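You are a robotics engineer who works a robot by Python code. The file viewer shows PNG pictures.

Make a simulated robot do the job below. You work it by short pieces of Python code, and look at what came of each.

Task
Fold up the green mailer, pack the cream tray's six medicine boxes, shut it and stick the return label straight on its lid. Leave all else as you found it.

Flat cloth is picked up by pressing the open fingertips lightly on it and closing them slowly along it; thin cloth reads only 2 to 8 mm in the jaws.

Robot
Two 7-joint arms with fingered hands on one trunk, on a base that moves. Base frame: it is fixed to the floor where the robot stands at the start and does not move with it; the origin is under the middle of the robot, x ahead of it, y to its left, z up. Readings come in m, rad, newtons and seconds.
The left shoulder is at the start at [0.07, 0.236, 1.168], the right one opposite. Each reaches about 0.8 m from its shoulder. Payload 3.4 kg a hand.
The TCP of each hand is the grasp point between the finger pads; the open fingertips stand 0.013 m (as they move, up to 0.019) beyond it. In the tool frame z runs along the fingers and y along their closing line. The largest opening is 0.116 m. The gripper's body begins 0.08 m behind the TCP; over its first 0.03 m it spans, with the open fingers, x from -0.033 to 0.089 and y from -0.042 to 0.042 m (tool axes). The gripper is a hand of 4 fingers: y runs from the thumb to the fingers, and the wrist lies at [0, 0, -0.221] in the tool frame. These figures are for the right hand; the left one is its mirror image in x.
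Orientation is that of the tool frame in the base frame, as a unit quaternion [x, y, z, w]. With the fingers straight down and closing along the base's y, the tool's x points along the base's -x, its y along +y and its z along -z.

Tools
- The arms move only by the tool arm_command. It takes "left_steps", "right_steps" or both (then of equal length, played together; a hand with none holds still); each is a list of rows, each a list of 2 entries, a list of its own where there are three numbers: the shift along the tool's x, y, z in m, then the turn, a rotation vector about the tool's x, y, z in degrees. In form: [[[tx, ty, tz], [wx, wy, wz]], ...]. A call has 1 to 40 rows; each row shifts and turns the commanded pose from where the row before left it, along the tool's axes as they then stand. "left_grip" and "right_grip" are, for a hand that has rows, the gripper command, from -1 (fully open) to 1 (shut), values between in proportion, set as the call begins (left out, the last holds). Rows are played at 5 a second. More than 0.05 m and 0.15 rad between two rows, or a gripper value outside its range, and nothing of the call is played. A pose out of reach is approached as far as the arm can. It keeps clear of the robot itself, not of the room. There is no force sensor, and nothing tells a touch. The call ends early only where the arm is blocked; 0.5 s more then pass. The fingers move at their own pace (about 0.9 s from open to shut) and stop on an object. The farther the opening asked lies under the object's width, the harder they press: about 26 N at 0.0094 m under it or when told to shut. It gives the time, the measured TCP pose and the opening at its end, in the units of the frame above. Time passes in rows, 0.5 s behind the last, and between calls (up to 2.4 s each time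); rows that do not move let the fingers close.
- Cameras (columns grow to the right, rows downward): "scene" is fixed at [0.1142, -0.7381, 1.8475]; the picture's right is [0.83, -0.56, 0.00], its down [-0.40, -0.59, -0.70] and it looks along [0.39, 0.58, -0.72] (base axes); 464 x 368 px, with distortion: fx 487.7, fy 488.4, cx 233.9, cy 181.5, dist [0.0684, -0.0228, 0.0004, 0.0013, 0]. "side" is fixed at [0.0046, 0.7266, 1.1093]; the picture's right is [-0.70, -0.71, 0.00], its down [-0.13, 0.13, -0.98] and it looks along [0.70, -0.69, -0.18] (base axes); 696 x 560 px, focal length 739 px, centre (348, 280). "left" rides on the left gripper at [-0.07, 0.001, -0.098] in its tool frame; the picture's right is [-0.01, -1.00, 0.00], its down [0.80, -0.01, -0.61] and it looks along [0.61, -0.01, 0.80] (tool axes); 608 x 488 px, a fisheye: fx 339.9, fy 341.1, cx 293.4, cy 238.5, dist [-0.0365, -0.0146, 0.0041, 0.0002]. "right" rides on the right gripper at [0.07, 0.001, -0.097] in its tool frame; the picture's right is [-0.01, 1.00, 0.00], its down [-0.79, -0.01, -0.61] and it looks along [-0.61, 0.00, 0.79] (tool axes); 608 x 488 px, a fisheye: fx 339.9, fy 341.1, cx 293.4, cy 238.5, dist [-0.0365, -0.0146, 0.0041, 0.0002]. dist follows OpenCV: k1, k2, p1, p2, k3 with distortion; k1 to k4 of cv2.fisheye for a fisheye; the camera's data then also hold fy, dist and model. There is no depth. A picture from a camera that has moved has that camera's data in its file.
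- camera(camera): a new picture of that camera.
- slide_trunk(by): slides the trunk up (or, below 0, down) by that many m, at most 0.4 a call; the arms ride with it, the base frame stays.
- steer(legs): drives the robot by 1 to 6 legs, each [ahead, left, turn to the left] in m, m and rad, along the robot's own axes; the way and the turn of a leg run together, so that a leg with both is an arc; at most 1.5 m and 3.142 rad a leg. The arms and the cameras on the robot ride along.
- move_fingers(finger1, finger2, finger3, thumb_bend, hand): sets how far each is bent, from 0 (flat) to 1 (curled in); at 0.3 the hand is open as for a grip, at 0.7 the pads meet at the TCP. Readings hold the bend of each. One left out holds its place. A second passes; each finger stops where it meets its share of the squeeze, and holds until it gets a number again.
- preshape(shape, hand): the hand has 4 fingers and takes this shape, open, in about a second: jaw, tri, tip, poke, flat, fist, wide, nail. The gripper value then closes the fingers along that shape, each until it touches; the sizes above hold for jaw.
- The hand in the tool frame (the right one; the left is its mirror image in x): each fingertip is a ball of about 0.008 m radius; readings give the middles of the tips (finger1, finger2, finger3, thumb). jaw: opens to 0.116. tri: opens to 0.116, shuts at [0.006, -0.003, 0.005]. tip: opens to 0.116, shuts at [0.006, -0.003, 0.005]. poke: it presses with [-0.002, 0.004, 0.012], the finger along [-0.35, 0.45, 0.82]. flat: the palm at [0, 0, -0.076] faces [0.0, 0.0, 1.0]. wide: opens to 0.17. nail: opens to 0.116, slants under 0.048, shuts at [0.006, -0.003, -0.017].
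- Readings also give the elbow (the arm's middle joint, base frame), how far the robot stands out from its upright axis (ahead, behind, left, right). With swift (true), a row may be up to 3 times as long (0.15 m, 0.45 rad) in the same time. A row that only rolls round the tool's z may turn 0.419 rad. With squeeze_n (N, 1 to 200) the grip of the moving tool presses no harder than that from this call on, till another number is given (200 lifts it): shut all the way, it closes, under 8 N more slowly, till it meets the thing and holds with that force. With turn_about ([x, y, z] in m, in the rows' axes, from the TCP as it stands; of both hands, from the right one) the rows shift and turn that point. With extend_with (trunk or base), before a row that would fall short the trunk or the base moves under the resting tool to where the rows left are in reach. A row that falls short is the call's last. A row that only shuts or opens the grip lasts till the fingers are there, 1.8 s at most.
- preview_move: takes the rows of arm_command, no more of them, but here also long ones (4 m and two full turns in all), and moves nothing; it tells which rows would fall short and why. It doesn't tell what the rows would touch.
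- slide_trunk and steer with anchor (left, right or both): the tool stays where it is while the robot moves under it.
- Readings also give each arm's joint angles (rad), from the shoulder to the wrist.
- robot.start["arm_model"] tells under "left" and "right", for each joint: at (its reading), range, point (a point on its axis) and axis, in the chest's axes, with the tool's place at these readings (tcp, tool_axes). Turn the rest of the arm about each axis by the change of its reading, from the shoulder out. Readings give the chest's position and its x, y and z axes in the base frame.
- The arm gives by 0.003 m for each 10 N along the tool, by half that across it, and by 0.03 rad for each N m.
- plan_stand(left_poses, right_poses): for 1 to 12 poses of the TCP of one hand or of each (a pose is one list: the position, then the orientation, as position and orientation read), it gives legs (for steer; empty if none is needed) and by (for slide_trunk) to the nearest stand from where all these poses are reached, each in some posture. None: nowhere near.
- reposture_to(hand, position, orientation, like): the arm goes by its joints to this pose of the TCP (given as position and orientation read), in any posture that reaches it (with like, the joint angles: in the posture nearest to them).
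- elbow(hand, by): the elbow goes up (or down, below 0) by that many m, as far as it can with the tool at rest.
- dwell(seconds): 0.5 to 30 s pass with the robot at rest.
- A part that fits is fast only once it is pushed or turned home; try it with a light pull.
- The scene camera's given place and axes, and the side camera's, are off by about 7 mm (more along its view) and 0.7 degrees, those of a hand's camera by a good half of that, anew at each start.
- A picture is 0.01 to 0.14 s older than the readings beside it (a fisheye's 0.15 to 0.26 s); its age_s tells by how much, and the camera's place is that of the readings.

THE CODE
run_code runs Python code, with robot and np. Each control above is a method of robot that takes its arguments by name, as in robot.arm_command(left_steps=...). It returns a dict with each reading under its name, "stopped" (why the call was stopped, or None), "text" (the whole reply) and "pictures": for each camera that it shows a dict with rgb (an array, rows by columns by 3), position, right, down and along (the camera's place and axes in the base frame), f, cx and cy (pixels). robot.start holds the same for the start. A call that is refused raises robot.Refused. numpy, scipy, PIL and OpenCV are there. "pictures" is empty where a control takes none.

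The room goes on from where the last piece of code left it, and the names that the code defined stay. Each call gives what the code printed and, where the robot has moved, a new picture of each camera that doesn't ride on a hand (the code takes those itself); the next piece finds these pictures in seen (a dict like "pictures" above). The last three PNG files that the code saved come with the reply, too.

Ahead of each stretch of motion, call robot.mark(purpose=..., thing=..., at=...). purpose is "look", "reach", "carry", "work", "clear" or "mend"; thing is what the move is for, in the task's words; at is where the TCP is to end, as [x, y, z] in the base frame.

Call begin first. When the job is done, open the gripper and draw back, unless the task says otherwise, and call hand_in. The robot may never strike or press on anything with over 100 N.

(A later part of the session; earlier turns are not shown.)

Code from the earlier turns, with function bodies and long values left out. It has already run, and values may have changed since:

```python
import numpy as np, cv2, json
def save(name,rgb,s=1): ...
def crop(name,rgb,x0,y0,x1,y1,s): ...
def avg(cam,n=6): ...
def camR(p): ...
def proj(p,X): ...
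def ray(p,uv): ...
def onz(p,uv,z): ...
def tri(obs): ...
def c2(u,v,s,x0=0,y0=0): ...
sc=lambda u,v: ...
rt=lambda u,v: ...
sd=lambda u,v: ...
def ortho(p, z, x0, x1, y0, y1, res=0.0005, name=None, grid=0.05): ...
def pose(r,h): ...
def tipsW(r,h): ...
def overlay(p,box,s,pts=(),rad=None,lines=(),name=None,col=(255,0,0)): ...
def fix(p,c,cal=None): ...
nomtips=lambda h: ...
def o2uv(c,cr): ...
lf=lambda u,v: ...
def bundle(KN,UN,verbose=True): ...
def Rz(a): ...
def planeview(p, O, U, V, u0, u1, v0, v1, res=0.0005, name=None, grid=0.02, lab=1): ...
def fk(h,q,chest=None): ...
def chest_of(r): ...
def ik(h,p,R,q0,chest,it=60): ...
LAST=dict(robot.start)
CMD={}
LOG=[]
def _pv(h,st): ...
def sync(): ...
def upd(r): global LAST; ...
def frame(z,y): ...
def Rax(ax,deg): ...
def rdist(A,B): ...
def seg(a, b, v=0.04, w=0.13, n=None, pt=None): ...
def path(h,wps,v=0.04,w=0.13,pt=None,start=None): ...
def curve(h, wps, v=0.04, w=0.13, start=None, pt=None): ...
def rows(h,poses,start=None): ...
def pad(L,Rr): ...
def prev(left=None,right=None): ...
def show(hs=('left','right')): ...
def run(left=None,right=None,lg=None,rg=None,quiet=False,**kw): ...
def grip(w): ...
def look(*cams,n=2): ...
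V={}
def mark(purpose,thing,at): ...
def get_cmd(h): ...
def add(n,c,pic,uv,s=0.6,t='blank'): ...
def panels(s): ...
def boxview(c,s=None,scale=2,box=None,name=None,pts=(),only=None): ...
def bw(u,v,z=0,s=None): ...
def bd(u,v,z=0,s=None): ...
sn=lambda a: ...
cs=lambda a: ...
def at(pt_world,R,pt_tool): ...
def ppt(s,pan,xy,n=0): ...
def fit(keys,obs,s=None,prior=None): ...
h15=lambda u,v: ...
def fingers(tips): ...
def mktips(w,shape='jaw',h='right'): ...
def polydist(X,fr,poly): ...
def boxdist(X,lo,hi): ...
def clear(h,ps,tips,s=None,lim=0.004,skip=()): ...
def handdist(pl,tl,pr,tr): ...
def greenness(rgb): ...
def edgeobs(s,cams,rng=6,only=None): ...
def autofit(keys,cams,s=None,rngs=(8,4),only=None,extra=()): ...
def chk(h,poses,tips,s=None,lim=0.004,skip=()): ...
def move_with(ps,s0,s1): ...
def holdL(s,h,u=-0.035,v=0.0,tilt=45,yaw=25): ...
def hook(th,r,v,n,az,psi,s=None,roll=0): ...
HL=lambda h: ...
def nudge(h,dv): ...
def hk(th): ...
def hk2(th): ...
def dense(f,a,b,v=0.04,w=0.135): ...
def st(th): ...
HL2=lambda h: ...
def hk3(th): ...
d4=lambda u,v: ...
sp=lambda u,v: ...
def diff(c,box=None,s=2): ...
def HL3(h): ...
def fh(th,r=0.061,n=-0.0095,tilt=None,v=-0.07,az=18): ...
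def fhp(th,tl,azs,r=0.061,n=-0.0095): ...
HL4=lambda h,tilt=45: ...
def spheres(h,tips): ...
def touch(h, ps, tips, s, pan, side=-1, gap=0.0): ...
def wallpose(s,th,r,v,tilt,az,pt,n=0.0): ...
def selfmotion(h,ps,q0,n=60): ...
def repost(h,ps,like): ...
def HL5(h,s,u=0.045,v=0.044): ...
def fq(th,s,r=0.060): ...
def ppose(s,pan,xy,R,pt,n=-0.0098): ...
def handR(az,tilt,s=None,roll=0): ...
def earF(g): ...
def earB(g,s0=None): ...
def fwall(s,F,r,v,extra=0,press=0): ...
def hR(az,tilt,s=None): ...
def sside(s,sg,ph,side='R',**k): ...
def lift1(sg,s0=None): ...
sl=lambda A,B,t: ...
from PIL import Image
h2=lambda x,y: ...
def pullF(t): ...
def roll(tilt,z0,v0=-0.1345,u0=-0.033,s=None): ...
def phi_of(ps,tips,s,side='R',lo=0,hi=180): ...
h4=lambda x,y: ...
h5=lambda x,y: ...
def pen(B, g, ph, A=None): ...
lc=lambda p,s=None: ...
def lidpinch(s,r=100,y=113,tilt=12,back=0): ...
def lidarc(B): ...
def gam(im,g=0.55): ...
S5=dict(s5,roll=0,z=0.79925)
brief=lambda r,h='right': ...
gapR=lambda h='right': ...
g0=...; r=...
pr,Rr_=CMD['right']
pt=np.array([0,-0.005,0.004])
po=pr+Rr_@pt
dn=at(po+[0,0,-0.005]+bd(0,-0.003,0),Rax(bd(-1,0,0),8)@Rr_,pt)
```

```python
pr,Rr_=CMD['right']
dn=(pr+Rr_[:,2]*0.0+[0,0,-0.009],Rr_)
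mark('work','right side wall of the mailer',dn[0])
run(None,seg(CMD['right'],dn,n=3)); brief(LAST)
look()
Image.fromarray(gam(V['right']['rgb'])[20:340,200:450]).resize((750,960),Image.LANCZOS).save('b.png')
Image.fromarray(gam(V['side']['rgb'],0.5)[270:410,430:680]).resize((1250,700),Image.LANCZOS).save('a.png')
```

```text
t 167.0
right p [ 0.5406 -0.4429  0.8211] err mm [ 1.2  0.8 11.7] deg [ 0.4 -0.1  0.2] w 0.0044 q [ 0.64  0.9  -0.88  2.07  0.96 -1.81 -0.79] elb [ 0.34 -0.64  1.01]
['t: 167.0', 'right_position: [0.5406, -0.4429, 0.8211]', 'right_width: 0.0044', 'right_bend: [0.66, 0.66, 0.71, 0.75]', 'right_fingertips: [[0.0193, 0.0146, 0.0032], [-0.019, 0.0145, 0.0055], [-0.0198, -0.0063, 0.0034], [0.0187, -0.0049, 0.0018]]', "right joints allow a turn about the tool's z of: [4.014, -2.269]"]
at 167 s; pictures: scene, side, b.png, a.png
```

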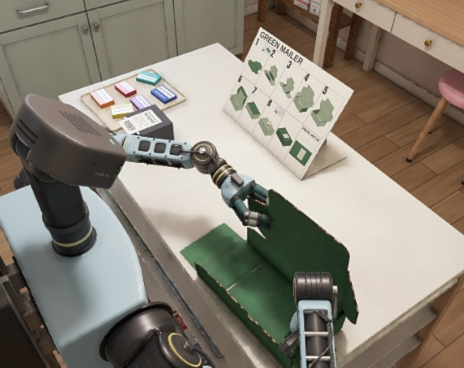

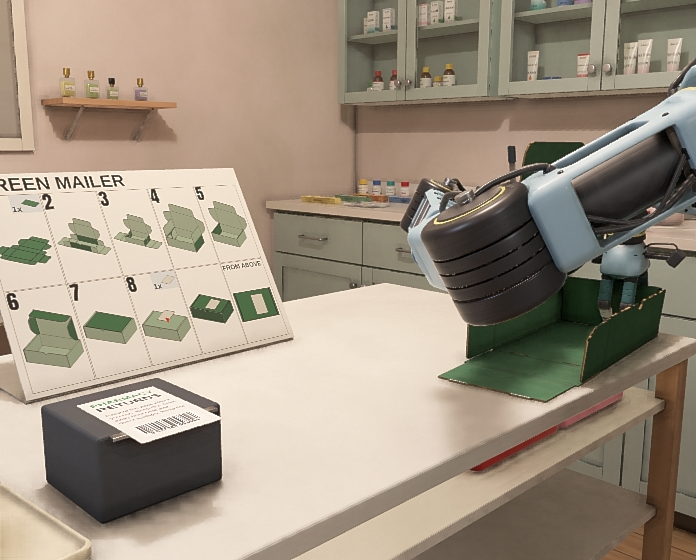

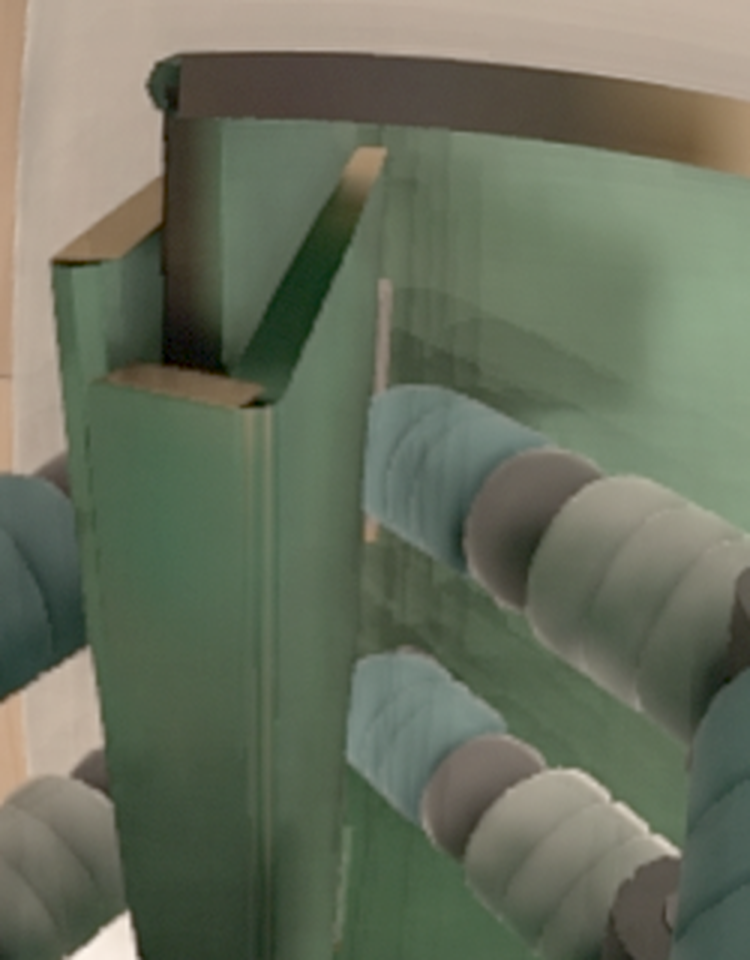

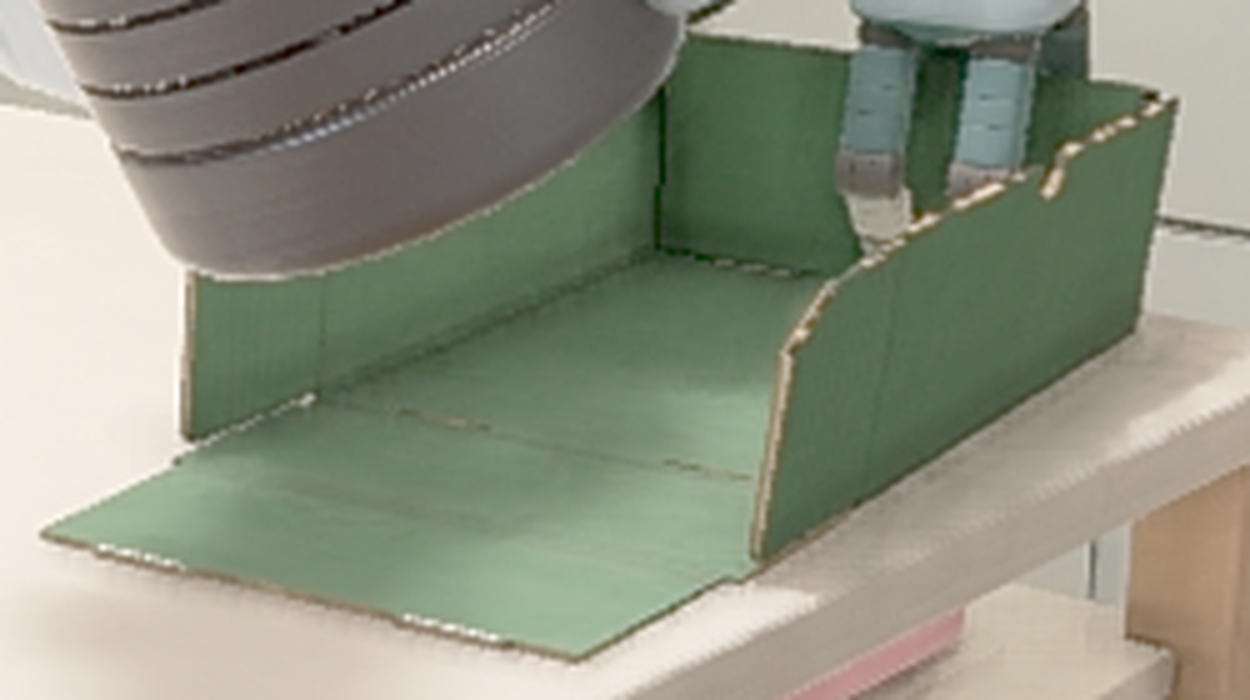

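```python
print([ (r['t'],[k for k in r if k not in LOG[0]]) for r in LOG[-6:]]); print(any('click' in r['text'].lower() for r in LOG))
pr,Rr_=CMD['right']; pt=np.array([0,0.0045,0.004]); po=pr+Rr_@pt
upp=at(po+[0,0,0.0085],Rax(bd(1,0,0),8)@Rr_,pt)
mark('work','right side wall of the mailer',upp[0])
run(None,seg(CMD['right'],upp,n=3))
look()
S6=autofit(['x','y','yaw','B','L','F'],['scene','side'],sside(dict(S5,EBR=90),90,180),rngs=(8,4),only=['L','T','DL','DR','EBL','IL','SL','B','EFL','F'])
S2=S6; BX=dict(S6); print(lc(tipsW(LAST,'right')[0]),lc(tipsW(LAST,'right')[2]))
Image.fromarray(gam(V['right']['rgb'])[20:340,200:450]).resize((750,960),Image.LANCZOS).save('b.png')
tsL=mktips(0.0,'jaw','left'); tsR=mktips(0.008)
sfree=dict(S6,L=1,B=85)
def presspose(tilt,az,rl,u,v=-0.1205,z=0.0825,s=None):
    s=s or sfree; R=handR(az,tilt,s,rl); T=tsL@R.T; zs=T[:,2]; k=zs<zs.min()+0.003
    return (bw(u,v,z+0.008,s)-T[k].mean(0),R)
res=[]
for tilt in (30,40,50,60):
  for az in (-90,-75,-60):
    for rl in (0,90,180,270):
      for u in (0.035,0.045,0.055):
        ps=presspose(tilt,az,rl,u); d1=handdist(ps,tsL,pose(LAST,'right'),tsR)
        c=clear('left',ps,tsL,sfree,0.05,skip=('SR','AR','IR','EBR','EFR')); d2=min([x[1] for x in c.values()]+[50])
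        res.append((min(d1[0],d2),tilt,az,rl,u,d1,d2))
res.sort(key=lambda x:-x[0])
for x in res[:14]:
    ps=presspose(*x[1:5]); q,e=ik('left',ps[0],ps[1],LAST['left_joint angles'],chest_of(LAST),200); print(x,np.round(q,2),round(e,3))
```

```text
[(161.6, []), (162.5, []), (163.5, []), (164.4, []), (165.8, ["right joints allow a turn about the tool's z of"]), (167.0, ["right joints allow a turn about the tool's z of"])]
False
t 168.1
right p [ 0.5398 -0.4439  0.8202] err mm [0.4 0.4 2.9] deg [ 0.  -0.1  0.2] w 0.0045 q [ 0.58  0.97 -0.8   2.07  1.08 -1.7  -0.85] elb [ 0.32 -0.66  1.02]
['scene', 'side'] 179 {'x': 0.5506, 'y': -0.3125, 'yaw': 6.2, 'B': 86.0, 'L': 12.0, 'F': 87.2}
[ -44.1 -113.2   18.4] [  -5.3 -132.2   20. ]
(2, 60, -75, 0, 0.045, (2, 'f1_prox', 'palm'), 3.2) [ 1.72 -0.02 -2.17  1.54 -0.05 -0.22  1.95] 0.0
(1.7, 50, -75, 0, 0.045, (4, 'th_mid', 'f2_prox'), 1.7) [ 0.7  -0.1  -0.95  1.47 -2.49  1.07  3.  ] 0.0
(-2, 40, -75, 0, 0.045, (-2, 'cam', 'neck'), 0.6) [ 0.77 -0.22 -0.92  1.35 -2.52  1.27  3.  ] 0.0
(-2, 60, -90, 0, 0.035, (-2, 'f1_prox', 'palm'), 2.9) [ 1.37  0.13 -1.77  1.41 -1.28  0.3   2.64] 0.0
(-2.4, 60, -60, 180, 0.055, (0, 'f2_prox', 'f2_prox'), -2.4) [ 1.05  0.1  -1.49  1.59 -2.78  0.74  0.83] 0.0
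(-2.7, 60, -75, 0, 0.055, (11, 'f1_prox', 'palm'), -2.7) [ 1.72 -0.02 -2.18  1.5  -0.08 -0.19  1.99] 0.0
(-3.0, 40, -90, 0, 0.045, (5, 'f1_prox', 'neck'), -3.0) [ 1.21 -0.06 -1.37  1.21 -1.8   0.96  2.84] 0.0
(-3.4, 30, -90, 0, 0.045, (-3, 'palm', 'wrist'), -3.4) [ 1.22 -0.2  -1.29  1.05 -1.89  1.18  2.83] 0.0
(-4, 50, -90, 0, 0.035, (-4, 'f1_prox', 'palm'), 5.1) [ 1.2   0.07 -1.47  1.36 -1.72  0.71  2.85] 0.0
(-4.5, 50, -75, 0, 0.055, (9, 'cam', 'palm'), -4.5) [ 0.75 -0.09 -0.97  1.43 -2.44  1.05  3.  ] 0.0
(-4.9, 50, -90, 0, 0.045, (6, 'f1_prox', 'palm'), -4.9) [ 1.24  0.06 -1.5   1.31 -1.64  0.69  2.8 ] 0.0
(-5, 40, -90, 0, 0.035, (-5, 'f1_prox', 'neck'), 7.0) [ 1.18 -0.05 -1.35  1.26 -1.85  0.98  2.88] 0.0
(-5, 50, -75, 0, 0.035, (-5, 'th_mid', 'f2_prox'), 9.9) [ 0.66 -0.12 -0.94  1.51 -2.53  1.1   3.  ] 0.0
(-6, 40, -75, 0, 0.035, (-6, 'f1_prox', 'neck'), 9.0) [ 0.73 -0.23 -0.9   1.39 -2.57  1.3   3.  ] 0.0
at 168 s; pictures: scene, side, b.png
```

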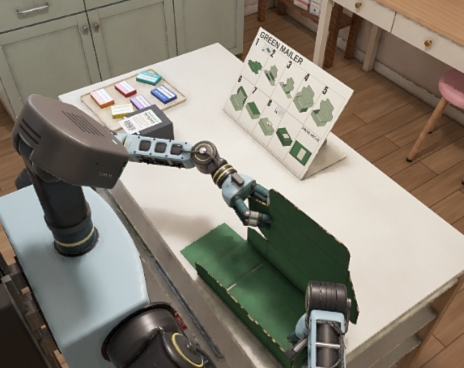

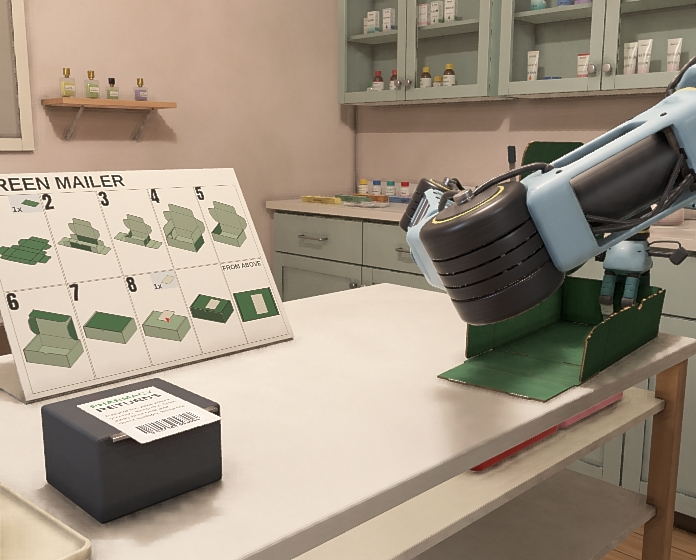

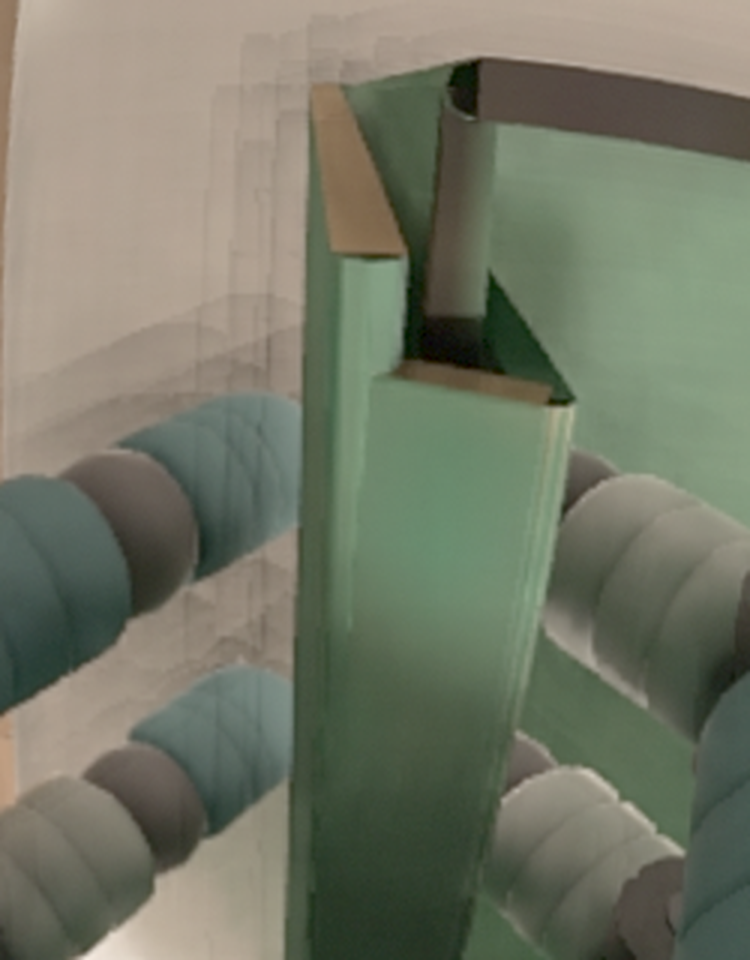

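```python
mark('work','right side wall of the mailer',CMD['right'][0])
run(None,[CMD['right']],squeeze_n=8); brief(LAST); print(gapR())
if gapR()<21.5:
    r=upd(robot.move_fingers(hand='right',finger1=0.70,finger2=0.70)); brief(r); print(gapR())
look()
Image.fromarray(gam(V['right']['rgb'])[20:340,200:450]).resize((750,960),Image.LANCZOS).save('b.png')
Image.fromarray(gam(V['side']['rgb'],0.5)[270:410,430:680]).resize((1250,700),Image.LANCZOS).save('a.png')
```

```text
t 168.9
right p [ 0.5399 -0.442   0.8211] err mm [0.5 2.3 3.8] deg [ 0.1 -0.1  0.1] w 0.0062 q [ 0.58  0.97 -0.8   2.07  1.08 -1.7  -0.84] elb [ 0.32 -0.66  1.01]
['t: 168.9', 'right_position: [0.5399, -0.442, 0.8211]', 'right_width: 0.0062', 'right_bend: [0.64, 0.64, 0.72, 0.73]', 'right_fingertips: [[0.0188, 0.0168, 0.0038], [-0.0186, 0.0157, 0.006], [-0.0182, -0.0052, 0.0019], [0.0194, -0.0041, 0.0026]]', "right joints allow a turn about the tool's z of: [4.014, -2.094]"]
20.9
['t: 169.8', 'right_position: [0.5396, -0.4439, 0.8195]', 'right_width: 0.0069', 'right_bend: [0.63, 0.63, 0.72, 0.74]', 'right_fingertips: [[0.0193, 0.0181, 0.0055], [-0.0196, 0.0186, 0.0047], [-0.0182, -0.0052, 0.0019], [0.0202, -0.0032, 0.0023]]']
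22.5
at 170 s; pictures: scene, side, b.png, a.png
```

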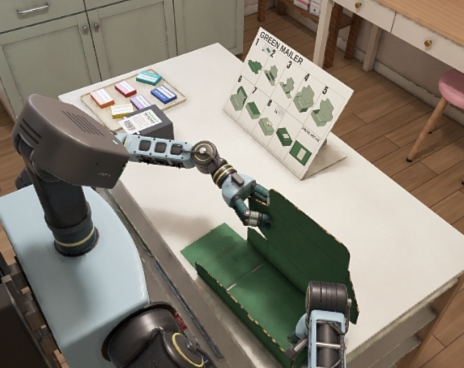

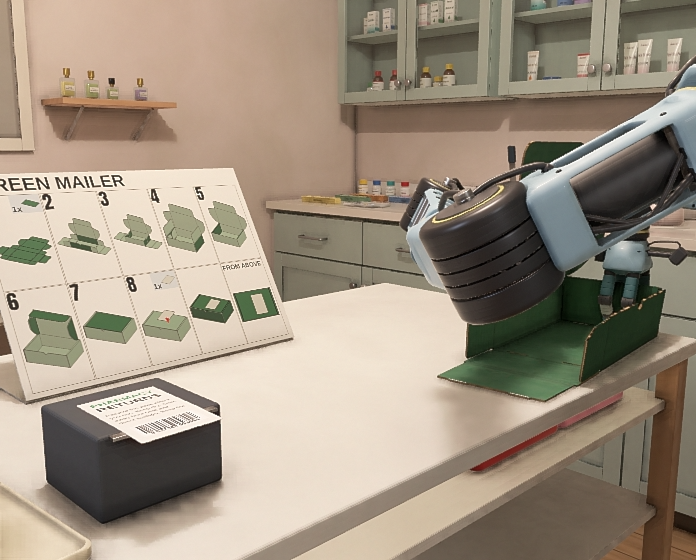

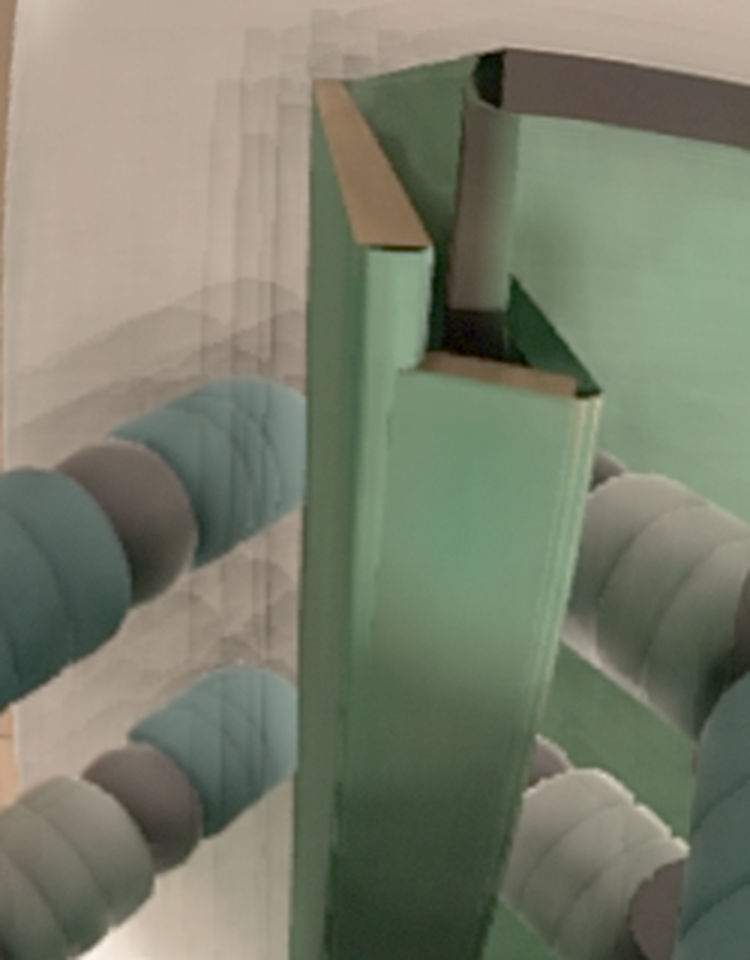

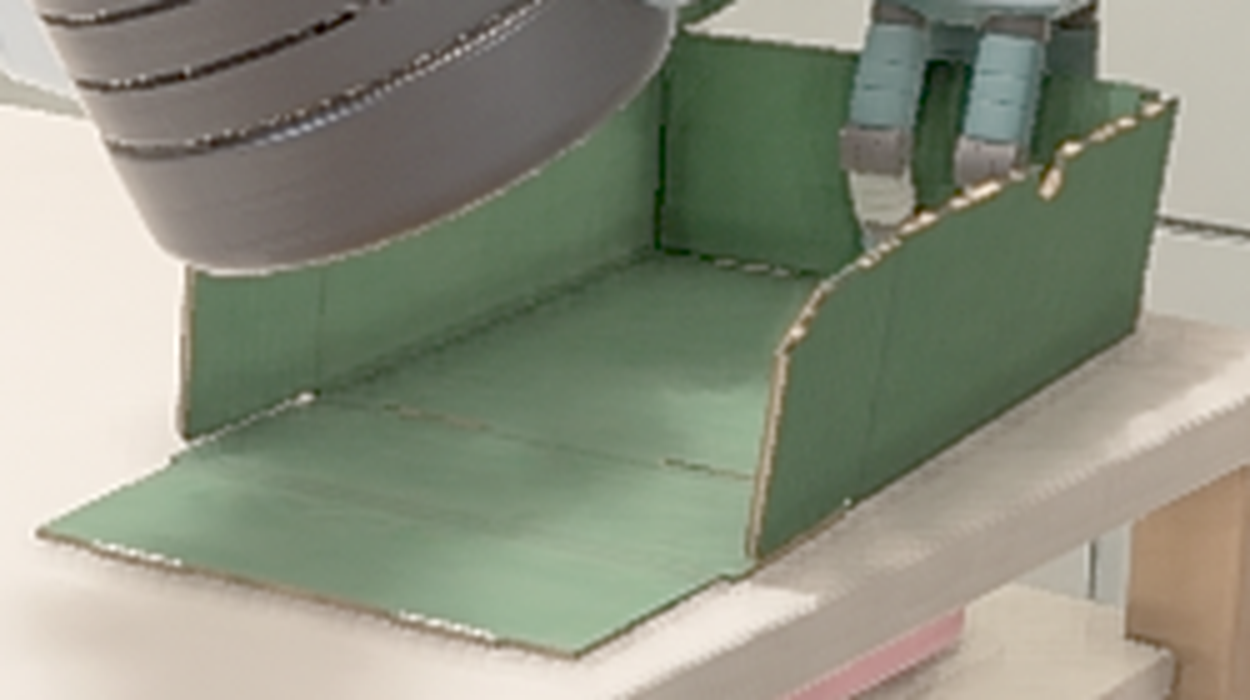

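```python
look('right','side',n=8)
def onu(c,uv,u,s=None):
    s=s or BX; pic=V[c]; d=np.ravel(ray(pic,np.array(uv,float))[-1] if isinstance(ray(pic,np.array(uv,float)),tuple) else ray(pic,np.array(uv,float))); o=np.array(pic['position']); n=bd(1,0,0,s)
    t=(bw(u,0,0,s)-o)@n/(d@n); return lc(o+t*d,s)
c3=lambda x,y,x0=200,y0=20,k=3:(x0+(x+0.5)/k-0.5,y0+(y+0.5)/k-0.5)
for nm,xy,u in (('strip outer top',(402,370),-0.079),('strip inner top',(578,398),-0.079),('outer top out',(368,248),-0.0835),('outer top in',(430,248),-0.0835),('outer foot',(316,82),-0.0835)):
    print(nm,onu('right',c3(*xy),u))
Image.fromarray(gam(V['side']['rgb'],0.5)[305:340,550:605]).resize((1320,840),Image.BICUBIC).save('a.png')
Image.fromarray(gam(V['side']['rgb'],0.5)[340:375,495:590]).resize((1330,490),Image.BICUBIC).save('c.png')
Image.fromarray(gam(V['right']['rgb'])[20:180,290:420]).resize((910,1120),Image.BICUBIC).save('b.png')
```

```text
strip outer top [ -79.  -127.8   85.7]
strip inner top [ -79.  -122.5   87.2]
outer top out [ -83.5 -129.3   88. ]
outer top in [ -83.5 -127.5   87.7]
outer foot [ -83.5 -128.9   28.4]
at 170 s; pictures: a.png, c.png, b.png
```

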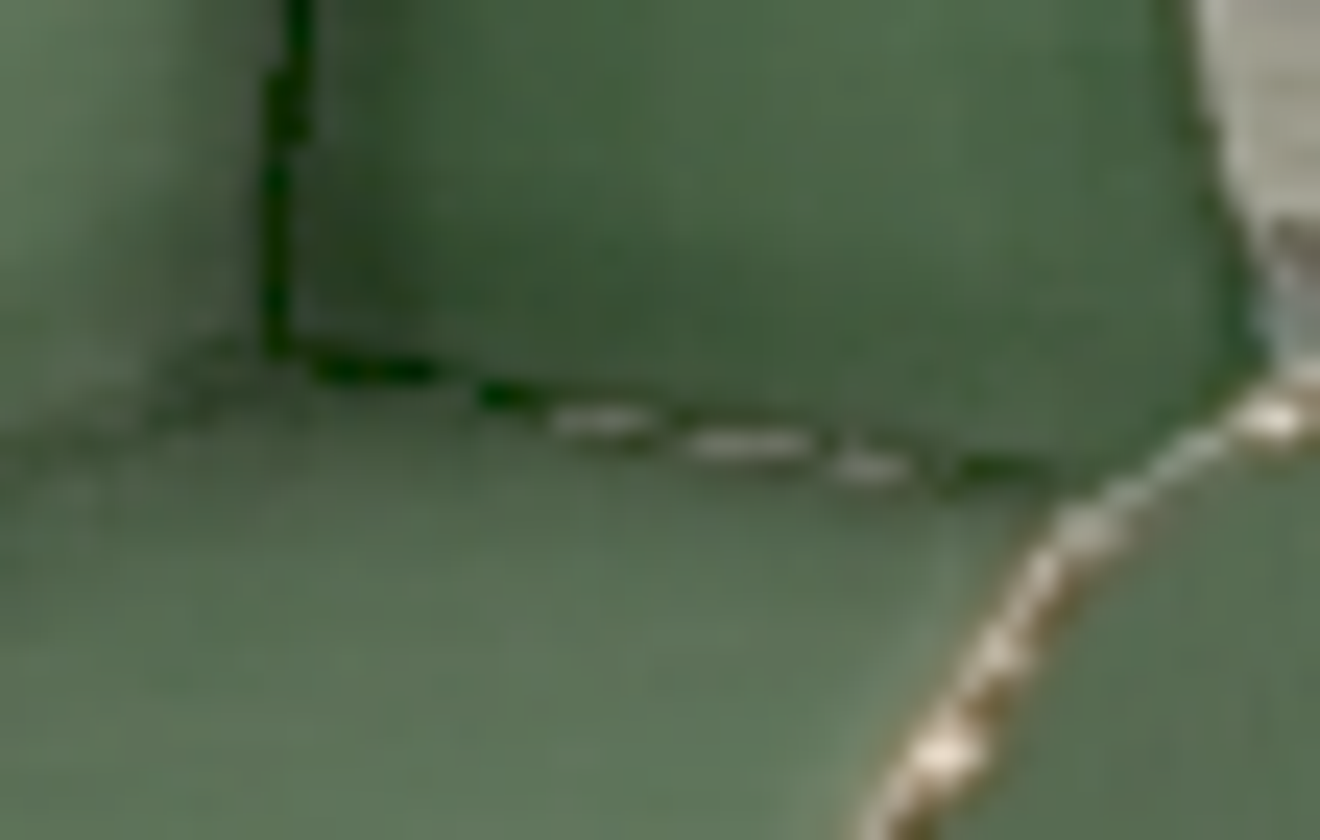

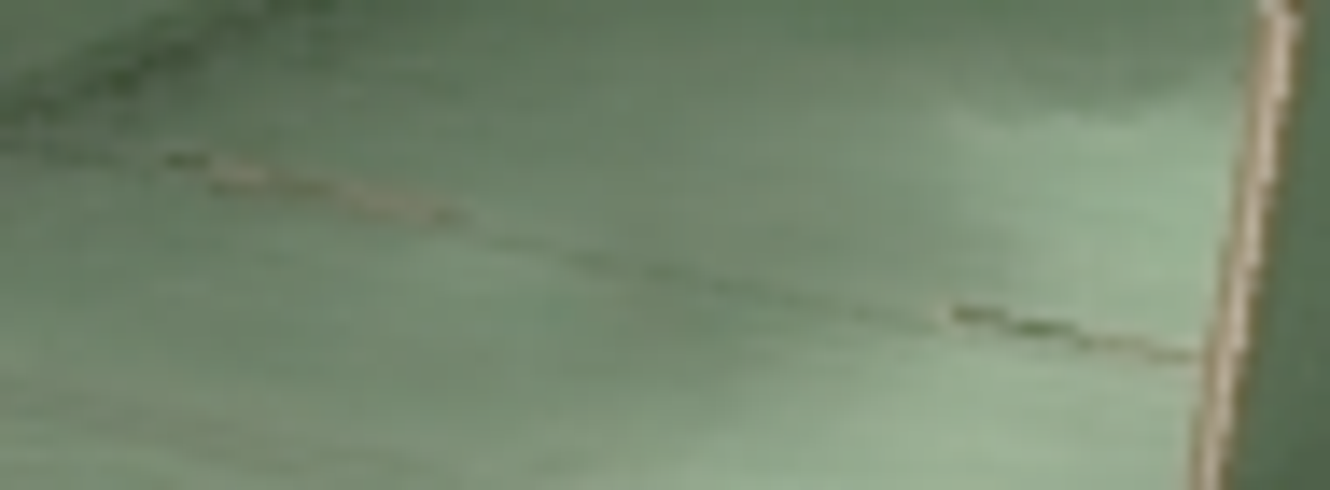

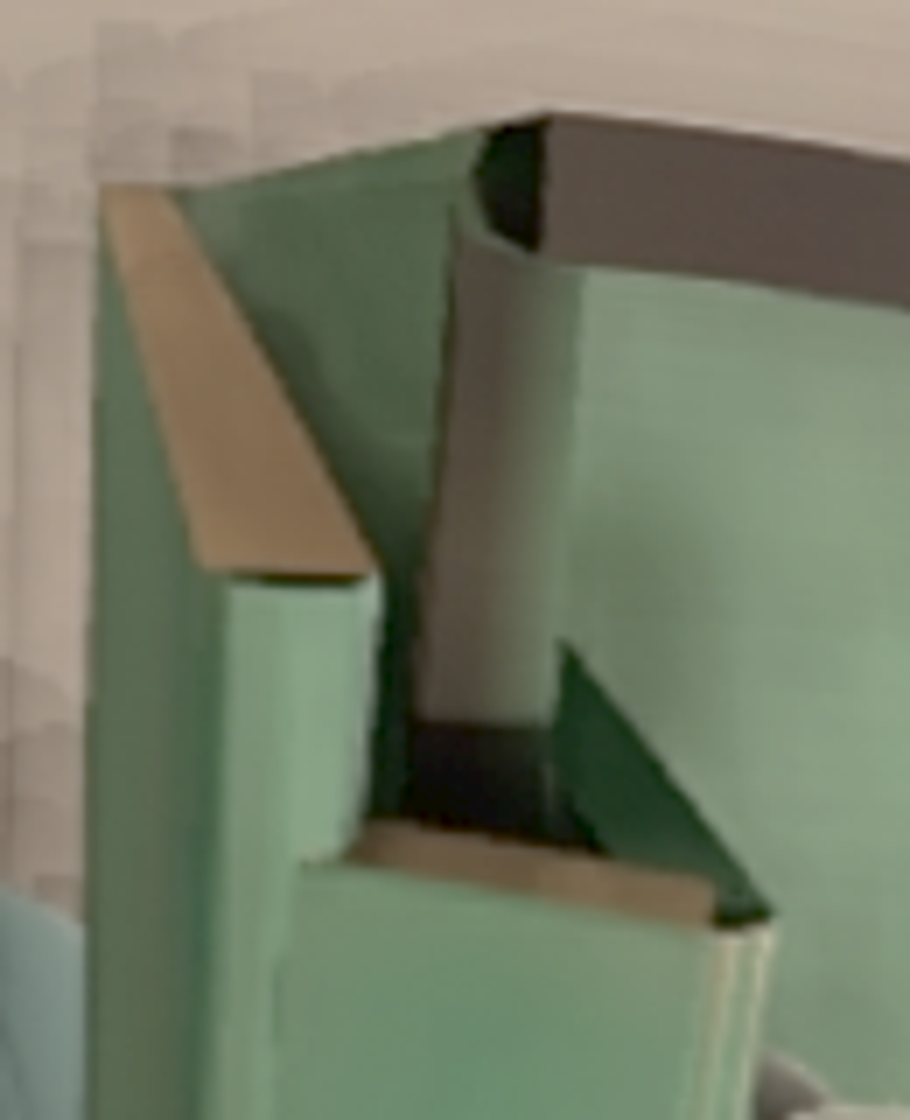

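```python
tR=np.array(LAST['right_fingertips']); pR=pose(LAST,'right')
res=[]
for w in (0.0,0.02,0.04):
  tl=mktips(w,'jaw','left')
  for tilt in (60,68,76,84):
    for az in (-88,-82,-76):
      for rl in (0,-20,20):
        for u in (0.04,0.046,0.052):
          R=handR(az,tilt,sfree,rl); T=tl@R.T; k=np.argsort(T[:,2])[:2]
          ps=(bw(u,-0.1215,0.0825+0.009,sfree)-T[k].mean(0),R); d1=handdist(ps,tl,pR,tR)
          c=clear('left',ps,tl,sfree,0.05,skip=('SR','AR','IR','EBR','EFR')); d2=min([(x[1],n,x[0]) for n,x in c.items()]+[(50,'','')])
          res.append((min(d1[0],d2[0]),w,tilt,az,rl,u,d1,d2,ps))
res.sort(key=lambda x:-x[0])
for x in res[:16]:
    ps=x[-1]; q,e=ik('left',ps[0],ps[1],[1.2,0.2,-1.5,1.4,-1.0,0.3,2.2],chest_of(LAST),200); print(x[:-1],np.round(q,2),round(e,3))
```

```text
(5.8, 0.02, 84, -82, 0, 0.046, (6, 'th_prox', 'f2_prox'), (5.8, 'DR', 'f2_nail')) [ 0.79  0.19 -1.29  1.42 -1.12  0.2   1.91] 0.0
(5.8, 0.04, 84, -82, 0, 0.046, (7, 'th_prox', 'f2_prox'), (5.8, 'DR', 'f2_nail')) [ 0.84  0.2  -1.33  1.44 -1.11  0.17  1.96] 0.0
(5, 0.0, 84, -82, 0, 0.046, (5, 'f1_prox', 'palm'), (6.0, 'DR', 'f2_nail')) [ 0.74  0.17 -1.25  1.4  -1.12  0.23  1.86] 0.0
(4, 0.0, 76, -82, 0, 0.046, (4, 'f1_prox', 'palm'), (4.3, 'DR', 'f2_nail')) [ 1.15  0.21 -1.68  1.45 -1.09  0.01  2.26] 0.0
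(3, 0.02, 68, -88, 0, 0.04, (3, 'f1_prox', 'neck'), (3.7, 'L', 'wrist')) [ 1.32  0.16 -1.76  1.42 -1.08  0.17  2.39] 0.0
(2.7, 0.0, 68, -82, 0, 0.046, (4, 'f1_prox', 'palm'), (2.7, 'DR', 'f2_nail')) [ 1.52  0.1  -2.04  1.47 -1.01 -0.11  2.6 ] 0.0
(2.2, 0.02, 76, -82, 0, 0.046, (7, 'th_prox', 'f2_prox'), (2.2, 'DR', 'f2_nail')) [ 1.2   0.2  -1.72  1.46 -1.07 -0.01  2.3 ] 0.0
(2.1, 0.02, 76, -88, 0, 0.04, (4, 'f1_dist', 'palm'), (2.1, 'L', 'wrist')) [ 1.04  0.2  -1.5   1.4  -1.04  0.24  2.07] 0.0
(2, 0.0, 60, -88, 0, 0.04, (2, 'f1_prox', 'palm'), (4.6, 'L', 'wrist')) [ 1.5   0.1  -1.93  1.41 -1.09  0.17  2.6 ] 0.0
(2, 0.0, 68, -76, 0, 0.046, (2, 'f1_prox', 'palm'), (3.3, 'DR', 'f2_nail')) [ 1.69 -0.01 -2.24  1.54 -0.7  -0.34  2.57] 0.0
(2, 0.02, 76, -82, 0, 0.04, (2, 'th_prox', 'f2_prox'), (7.1, 'DR', 'f2_nail')) [ 1.24  0.2  -1.77  1.49 -1.07 -0.05  2.33] 0.0
(2, 0.02, 76, -76, 0, 0.046, (2, 'th_prox', 'f2_prox'), (2.5, 'DR', 'f2_nail')) [ 1.47  0.11 -2.05  1.53 -0.86 -0.34  2.43] 0.0
(2, 0.02, 84, -76, 0, 0.046, (2, 'th_prox', 'f2_prox'), (6.5, 'DR', 'f2_nail')) [ 0.99  0.22 -1.58  1.49 -1.15 -0.13  2.18] 0.0
(2, 0.04, 76, -88, 0, 0.04, (2, 'f1_dist', 'neck'), (2.7, 'L', 'wrist')) [ 1.08  0.2  -1.53  1.42 -1.05  0.22  2.12] 0.0
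(2, 0.04, 76, -82, 0, 0.04, (2, 'f1_mid', 'neck'), (5.1, 'DR', 'f2_nail')) [ 1.29  0.19 -1.81  1.5  -1.05 -0.08  2.37] 0.0
(2, 0.04, 84, -76, 0, 0.046, (2, 'th_prox', 'f2_prox'), (6.4, 'DR', 'f2_nail')) [ 1.08  0.22 -1.66  1.51 -1.1  -0.18  2.22] 0.0
at 170 s; pictures: none, as the robot has not moved
```

```python
pm,Rm=pose(LAST,'right'); pr,Rr_=CMD['right']
tg=(pr+bd(0,0.0065,-0.003),Rr_)
mark('work','right side wall of the mailer',tg[0])
run(None,seg(CMD['right'],tg,n=3)+[tg]*3,rg=1.0,squeeze_n=200); brief(LAST); print(LAST['right_shape'],gapR())
look()
Image.fromarray(gam(V['right']['rgb'])).resize((912,732),Image.LANCZOS).save('b.png')
Image.fromarray(gam(V['side']['rgb'],0.5)[270:410,430:680]).resize((1250,700),Image.LANCZOS).save('a.png')
print(robot.preview_move(right_steps=[[[0,0,0],[0,0,0]]])['text'])
```

```text
t 171.6
right p [ 0.538  -0.4384  0.8129] err mm [-0.7 -0.6 -1.4] deg [-0.1  0.2 -0.2] w 0.0 q [ 0.58  0.95 -0.82  2.06  1.06 -1.7  -0.83] elb [ 0.32 -0.65  1.01]
['t: 171.6', 'right_position: [0.538, -0.4384, 0.8129]', 'right_width: 0.0', 'right_bend: [0.74, 0.75, 0.72, 0.54]', 'right_fingertips: [[0.0187, 0.0085, -0.0141], [-0.0186, 0.0064, -0.0152], [-0.019, -0.0109, -0.0109], [0.0188, -0.0093, -0.0126]]', "right joints allow a turn about the tool's z of: [4.014, -2.269]"]
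nail 17.6
every row is in reach
right fingertips at the last pose, as now bent (base frame): [[0.519, -0.432, 0.828], [0.557, -0.428, 0.829], [0.559, -0.446, 0.825], [0.521, -0.449, 0.827]]
at 172 s; pictures: scene, side, b.png, a.png
```

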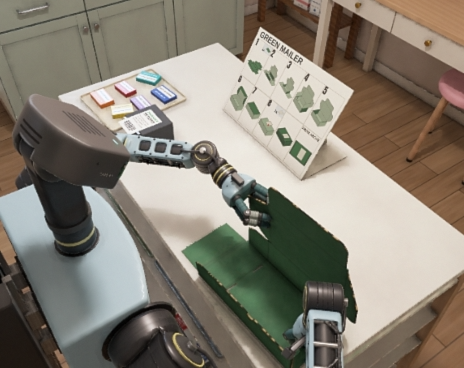

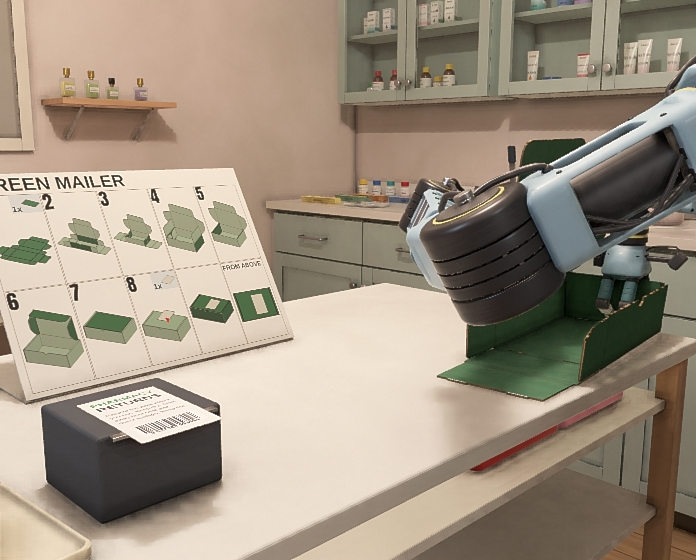

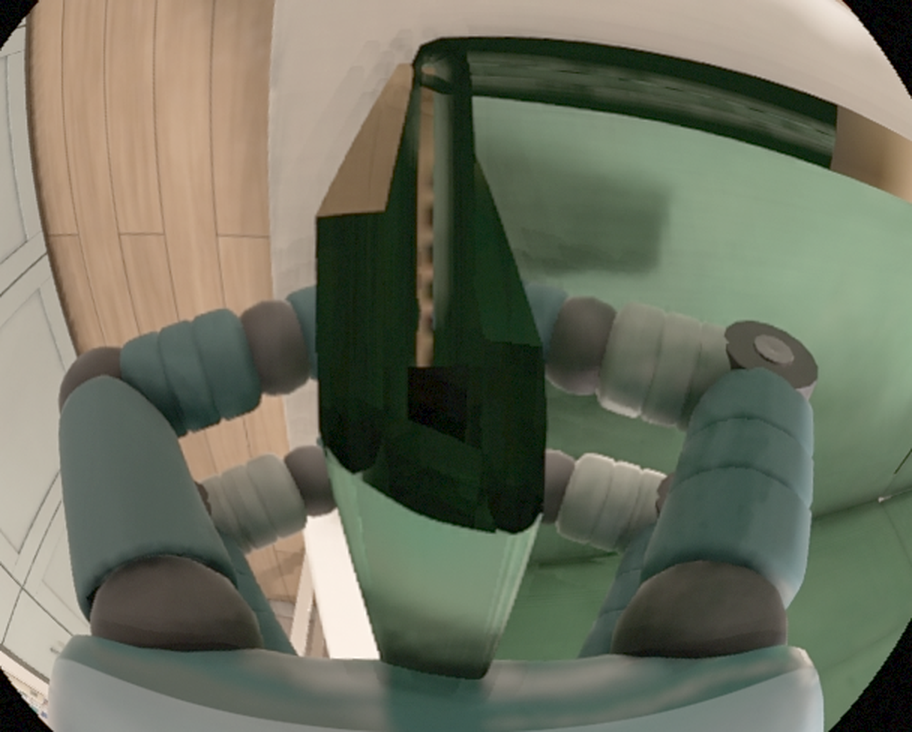

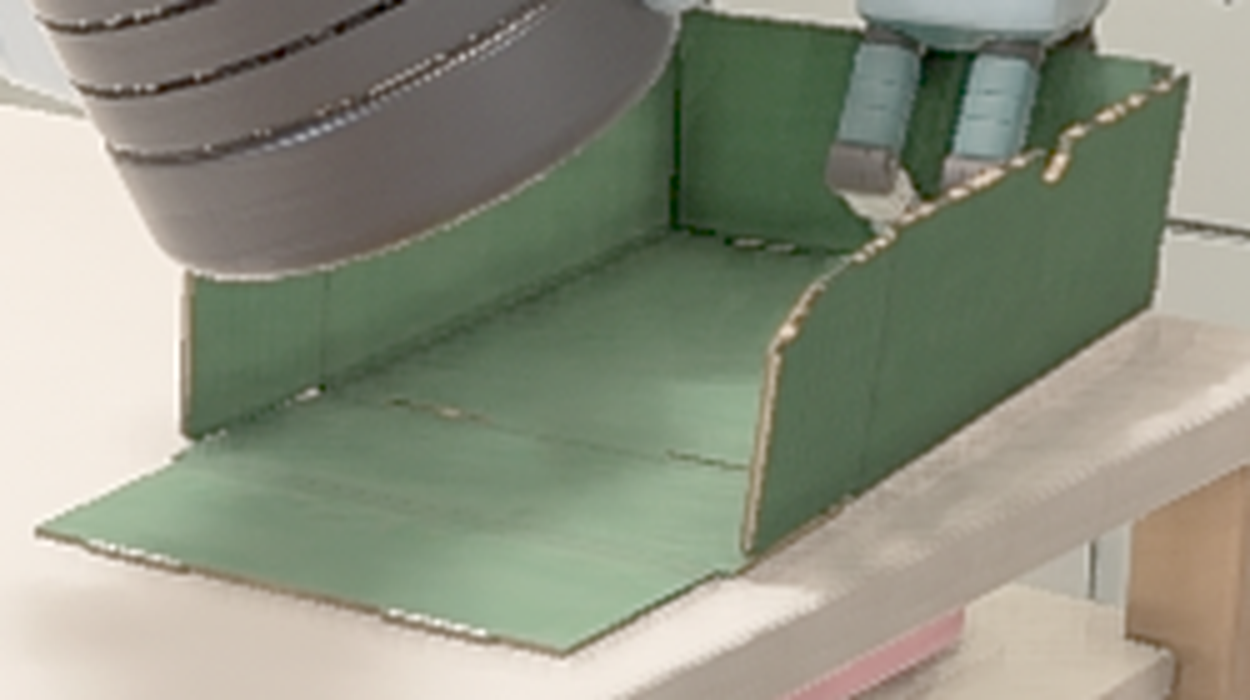

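```python
pr,Rr_=CMD['right']; tg=(pr+[0,0,-0.021],Rr_)
mark('work','right side wall of the mailer',tg[0])
run(None,seg(CMD['right'],tg,n=5)); print(LAST['text']); print(gapR())
look()
Image.fromarray(gam(V['right']['rgb'])).resize((912,732),Image.LANCZOS).save('b.png')
Image.fromarray(gam(V['side']['rgb'],0.5)[270:410,430:680]).resize((1250,700),Image.LANCZOS).save('a.png')
```

```text
t 173.0
right p [ 0.5391 -0.4374  0.8053] err mm [ 0.4  0.4 12. ] deg [-0.2 -0.2  0.1] w 0.0 q [ 0.56  0.94 -0.83  2.04  1.03 -1.67 -0.84] elb [ 0.32 -0.65  1.01]
t: 173.0
left_position: [0.6029, -0.1906, 0.9776]
left_orientation: [-0.549, 0.55, -0.507, -0.373]
left_width: 0.0
left_shape: jaw
left_bend: [0.71, 0.72, 0.71, 0.71]
left_fingertips: [[-0.0186, 0.0045, 0.0042], [0.0196, 0.0053, 0.0042], [0.019, -0.0077, 0.0036], [-0.0193, -0.0069, 0.0043]]
left_joint angles: [0.731, 0.904, -0.965, 1.906, -0.925, 0.642, 0.237]
left_elbow: [0.3479, 0.2295, 1.02]
right_position: [0.5391, -0.4374, 0.8053]
right_orientation: [-0.067, 0.998, -0.002, 0.002]
right_width: 0.0
right_shape: nail
right_bend: [0.74, 0.75, 0.72, 0.55]
right_fingertips: [[0.0187, 0.0085, -0.0141], [-0.019, 0.0067, -0.0142], [-0.0188, -0.0108, -0.0118], [0.0188, -0.0093, -0.0126]]
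right_joint angles: [0.565, 0.942, -0.827, 2.044, 1.033, -1.669, -0.845]
right_elbow: [0.3212, -0.6503, 1.0093]
right joints allow a turn about the tool's z of: [4.189, -2.269]
trunk travel left (down, up): [-0.655, 0.285]
robot x, y, heading: [0.1331, -0.2073, 0.003]
stands out: [0.51, 0.263, 0.513, 0.52]
chest position: [0.1382, -0.2056, 1.1477]
chest axes: [[1.0, -0.0001, 0.0], [0.0001, 1.0, -0.0009], [0.0, 0.0009, 1.0]]
17.6
at 173 s; pictures: scene, side, b.png, a.png
```

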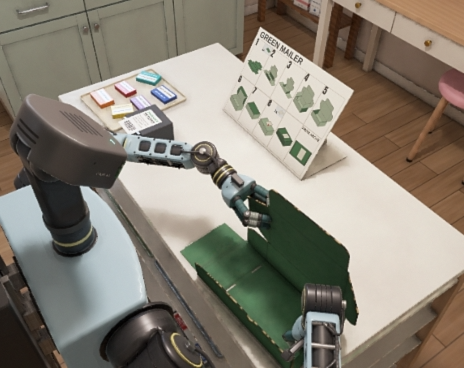

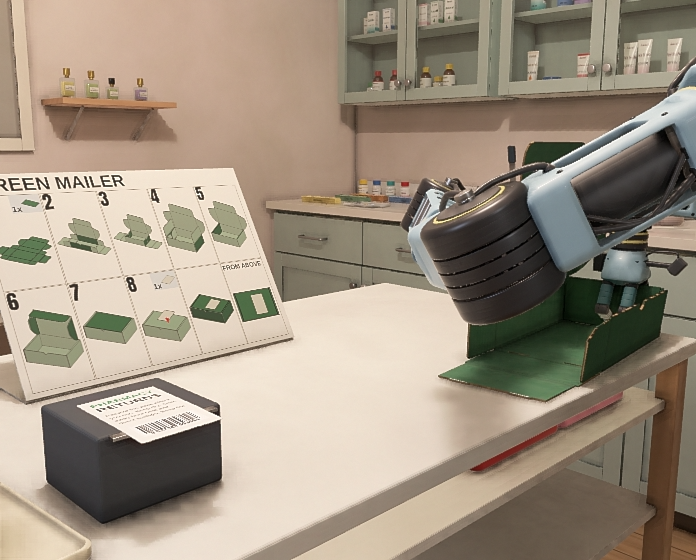

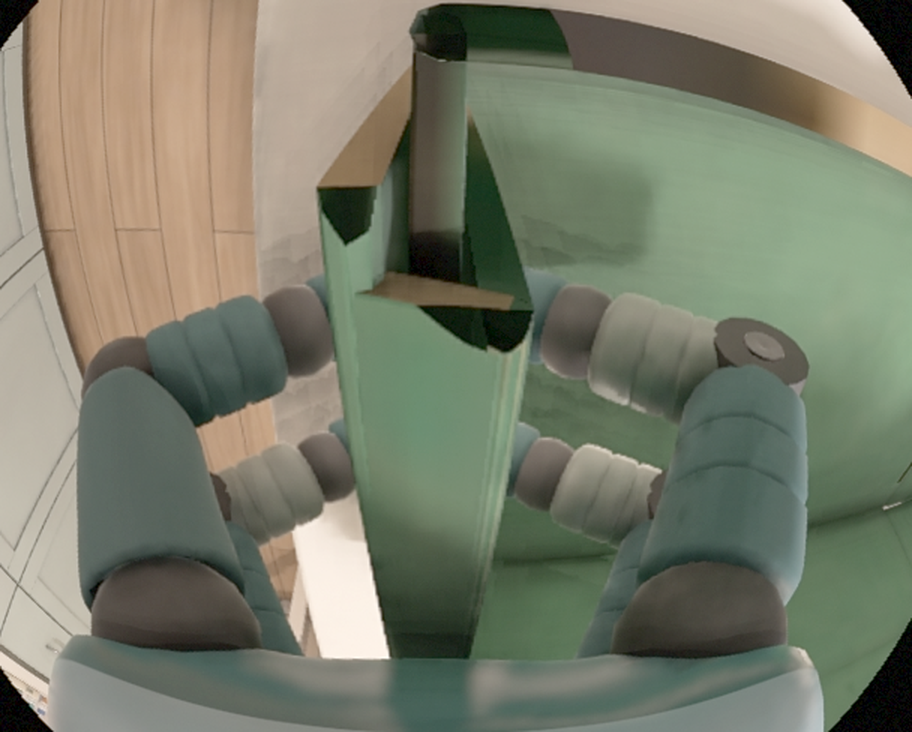

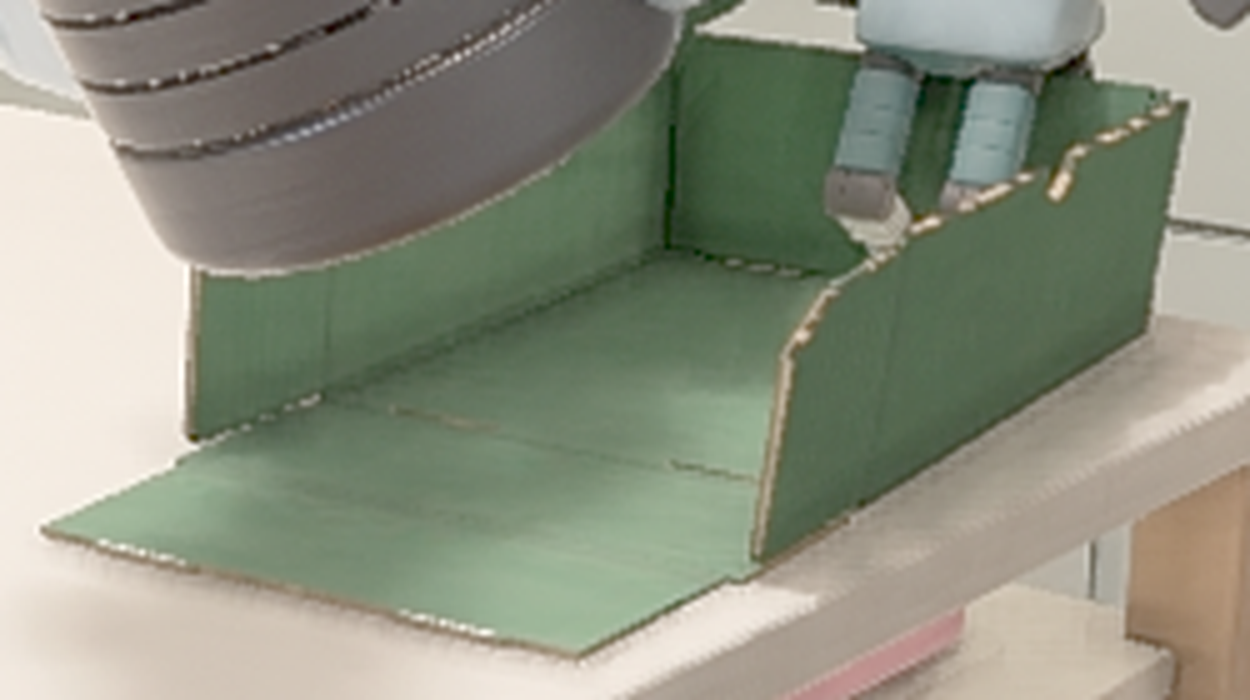

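```python
pr,Rr_=CMD['right']; tg=(pr+[0,0,-0.003],Rr_)
mark('work','right side wall of the mailer',tg[0])
run(None,[CMD['right']]+seg(CMD['right'],tg,n=3),rg=1.0,squeeze_n=8); brief(LAST); print(gapR())
look(n=4)
Image.fromarray(gam(V['right']['rgb'])).resize((912,732),Image.LANCZOS).save('b.png')
Image.fromarray(gam(V['side']['rgb'],0.5)[270:410,430:680]).resize((1250,700),Image.LANCZOS).save('a.png')
Image.fromarray(gam(V['side']['rgb'],0.5)[305:340,550:605]).resize((1320,840),Image.BICUBIC).save('c.png')
```

```text
t 174.4
right p [ 0.5404 -0.4372  0.8034] err mm [ 1.7  0.6 13.1] deg [-0.1 -0.4 -0. ] w 0.0 q [ 0.56  0.94 -0.83  2.04  1.03 -1.67 -0.85] elb [ 0.32 -0.65  1.01]
['t: 174.4', 'right_position: [0.5404, -0.4372, 0.8034]', 'right_width: 0.0', 'right_bend: [0.74, 0.75, 0.72, 0.54]', 'right_fingertips: [[0.0187, 0.0091, -0.0141], [-0.0188, 0.0067, -0.0143], [-0.0188, -0.0108, -0.0118], [0.0188, -0.0093, -0.0126]]', "right joints allow a turn about the tool's z of: [4.189, -2.269]"]
17.9
at 174 s; pictures: scene, side, b.png, a.png, c.png
```

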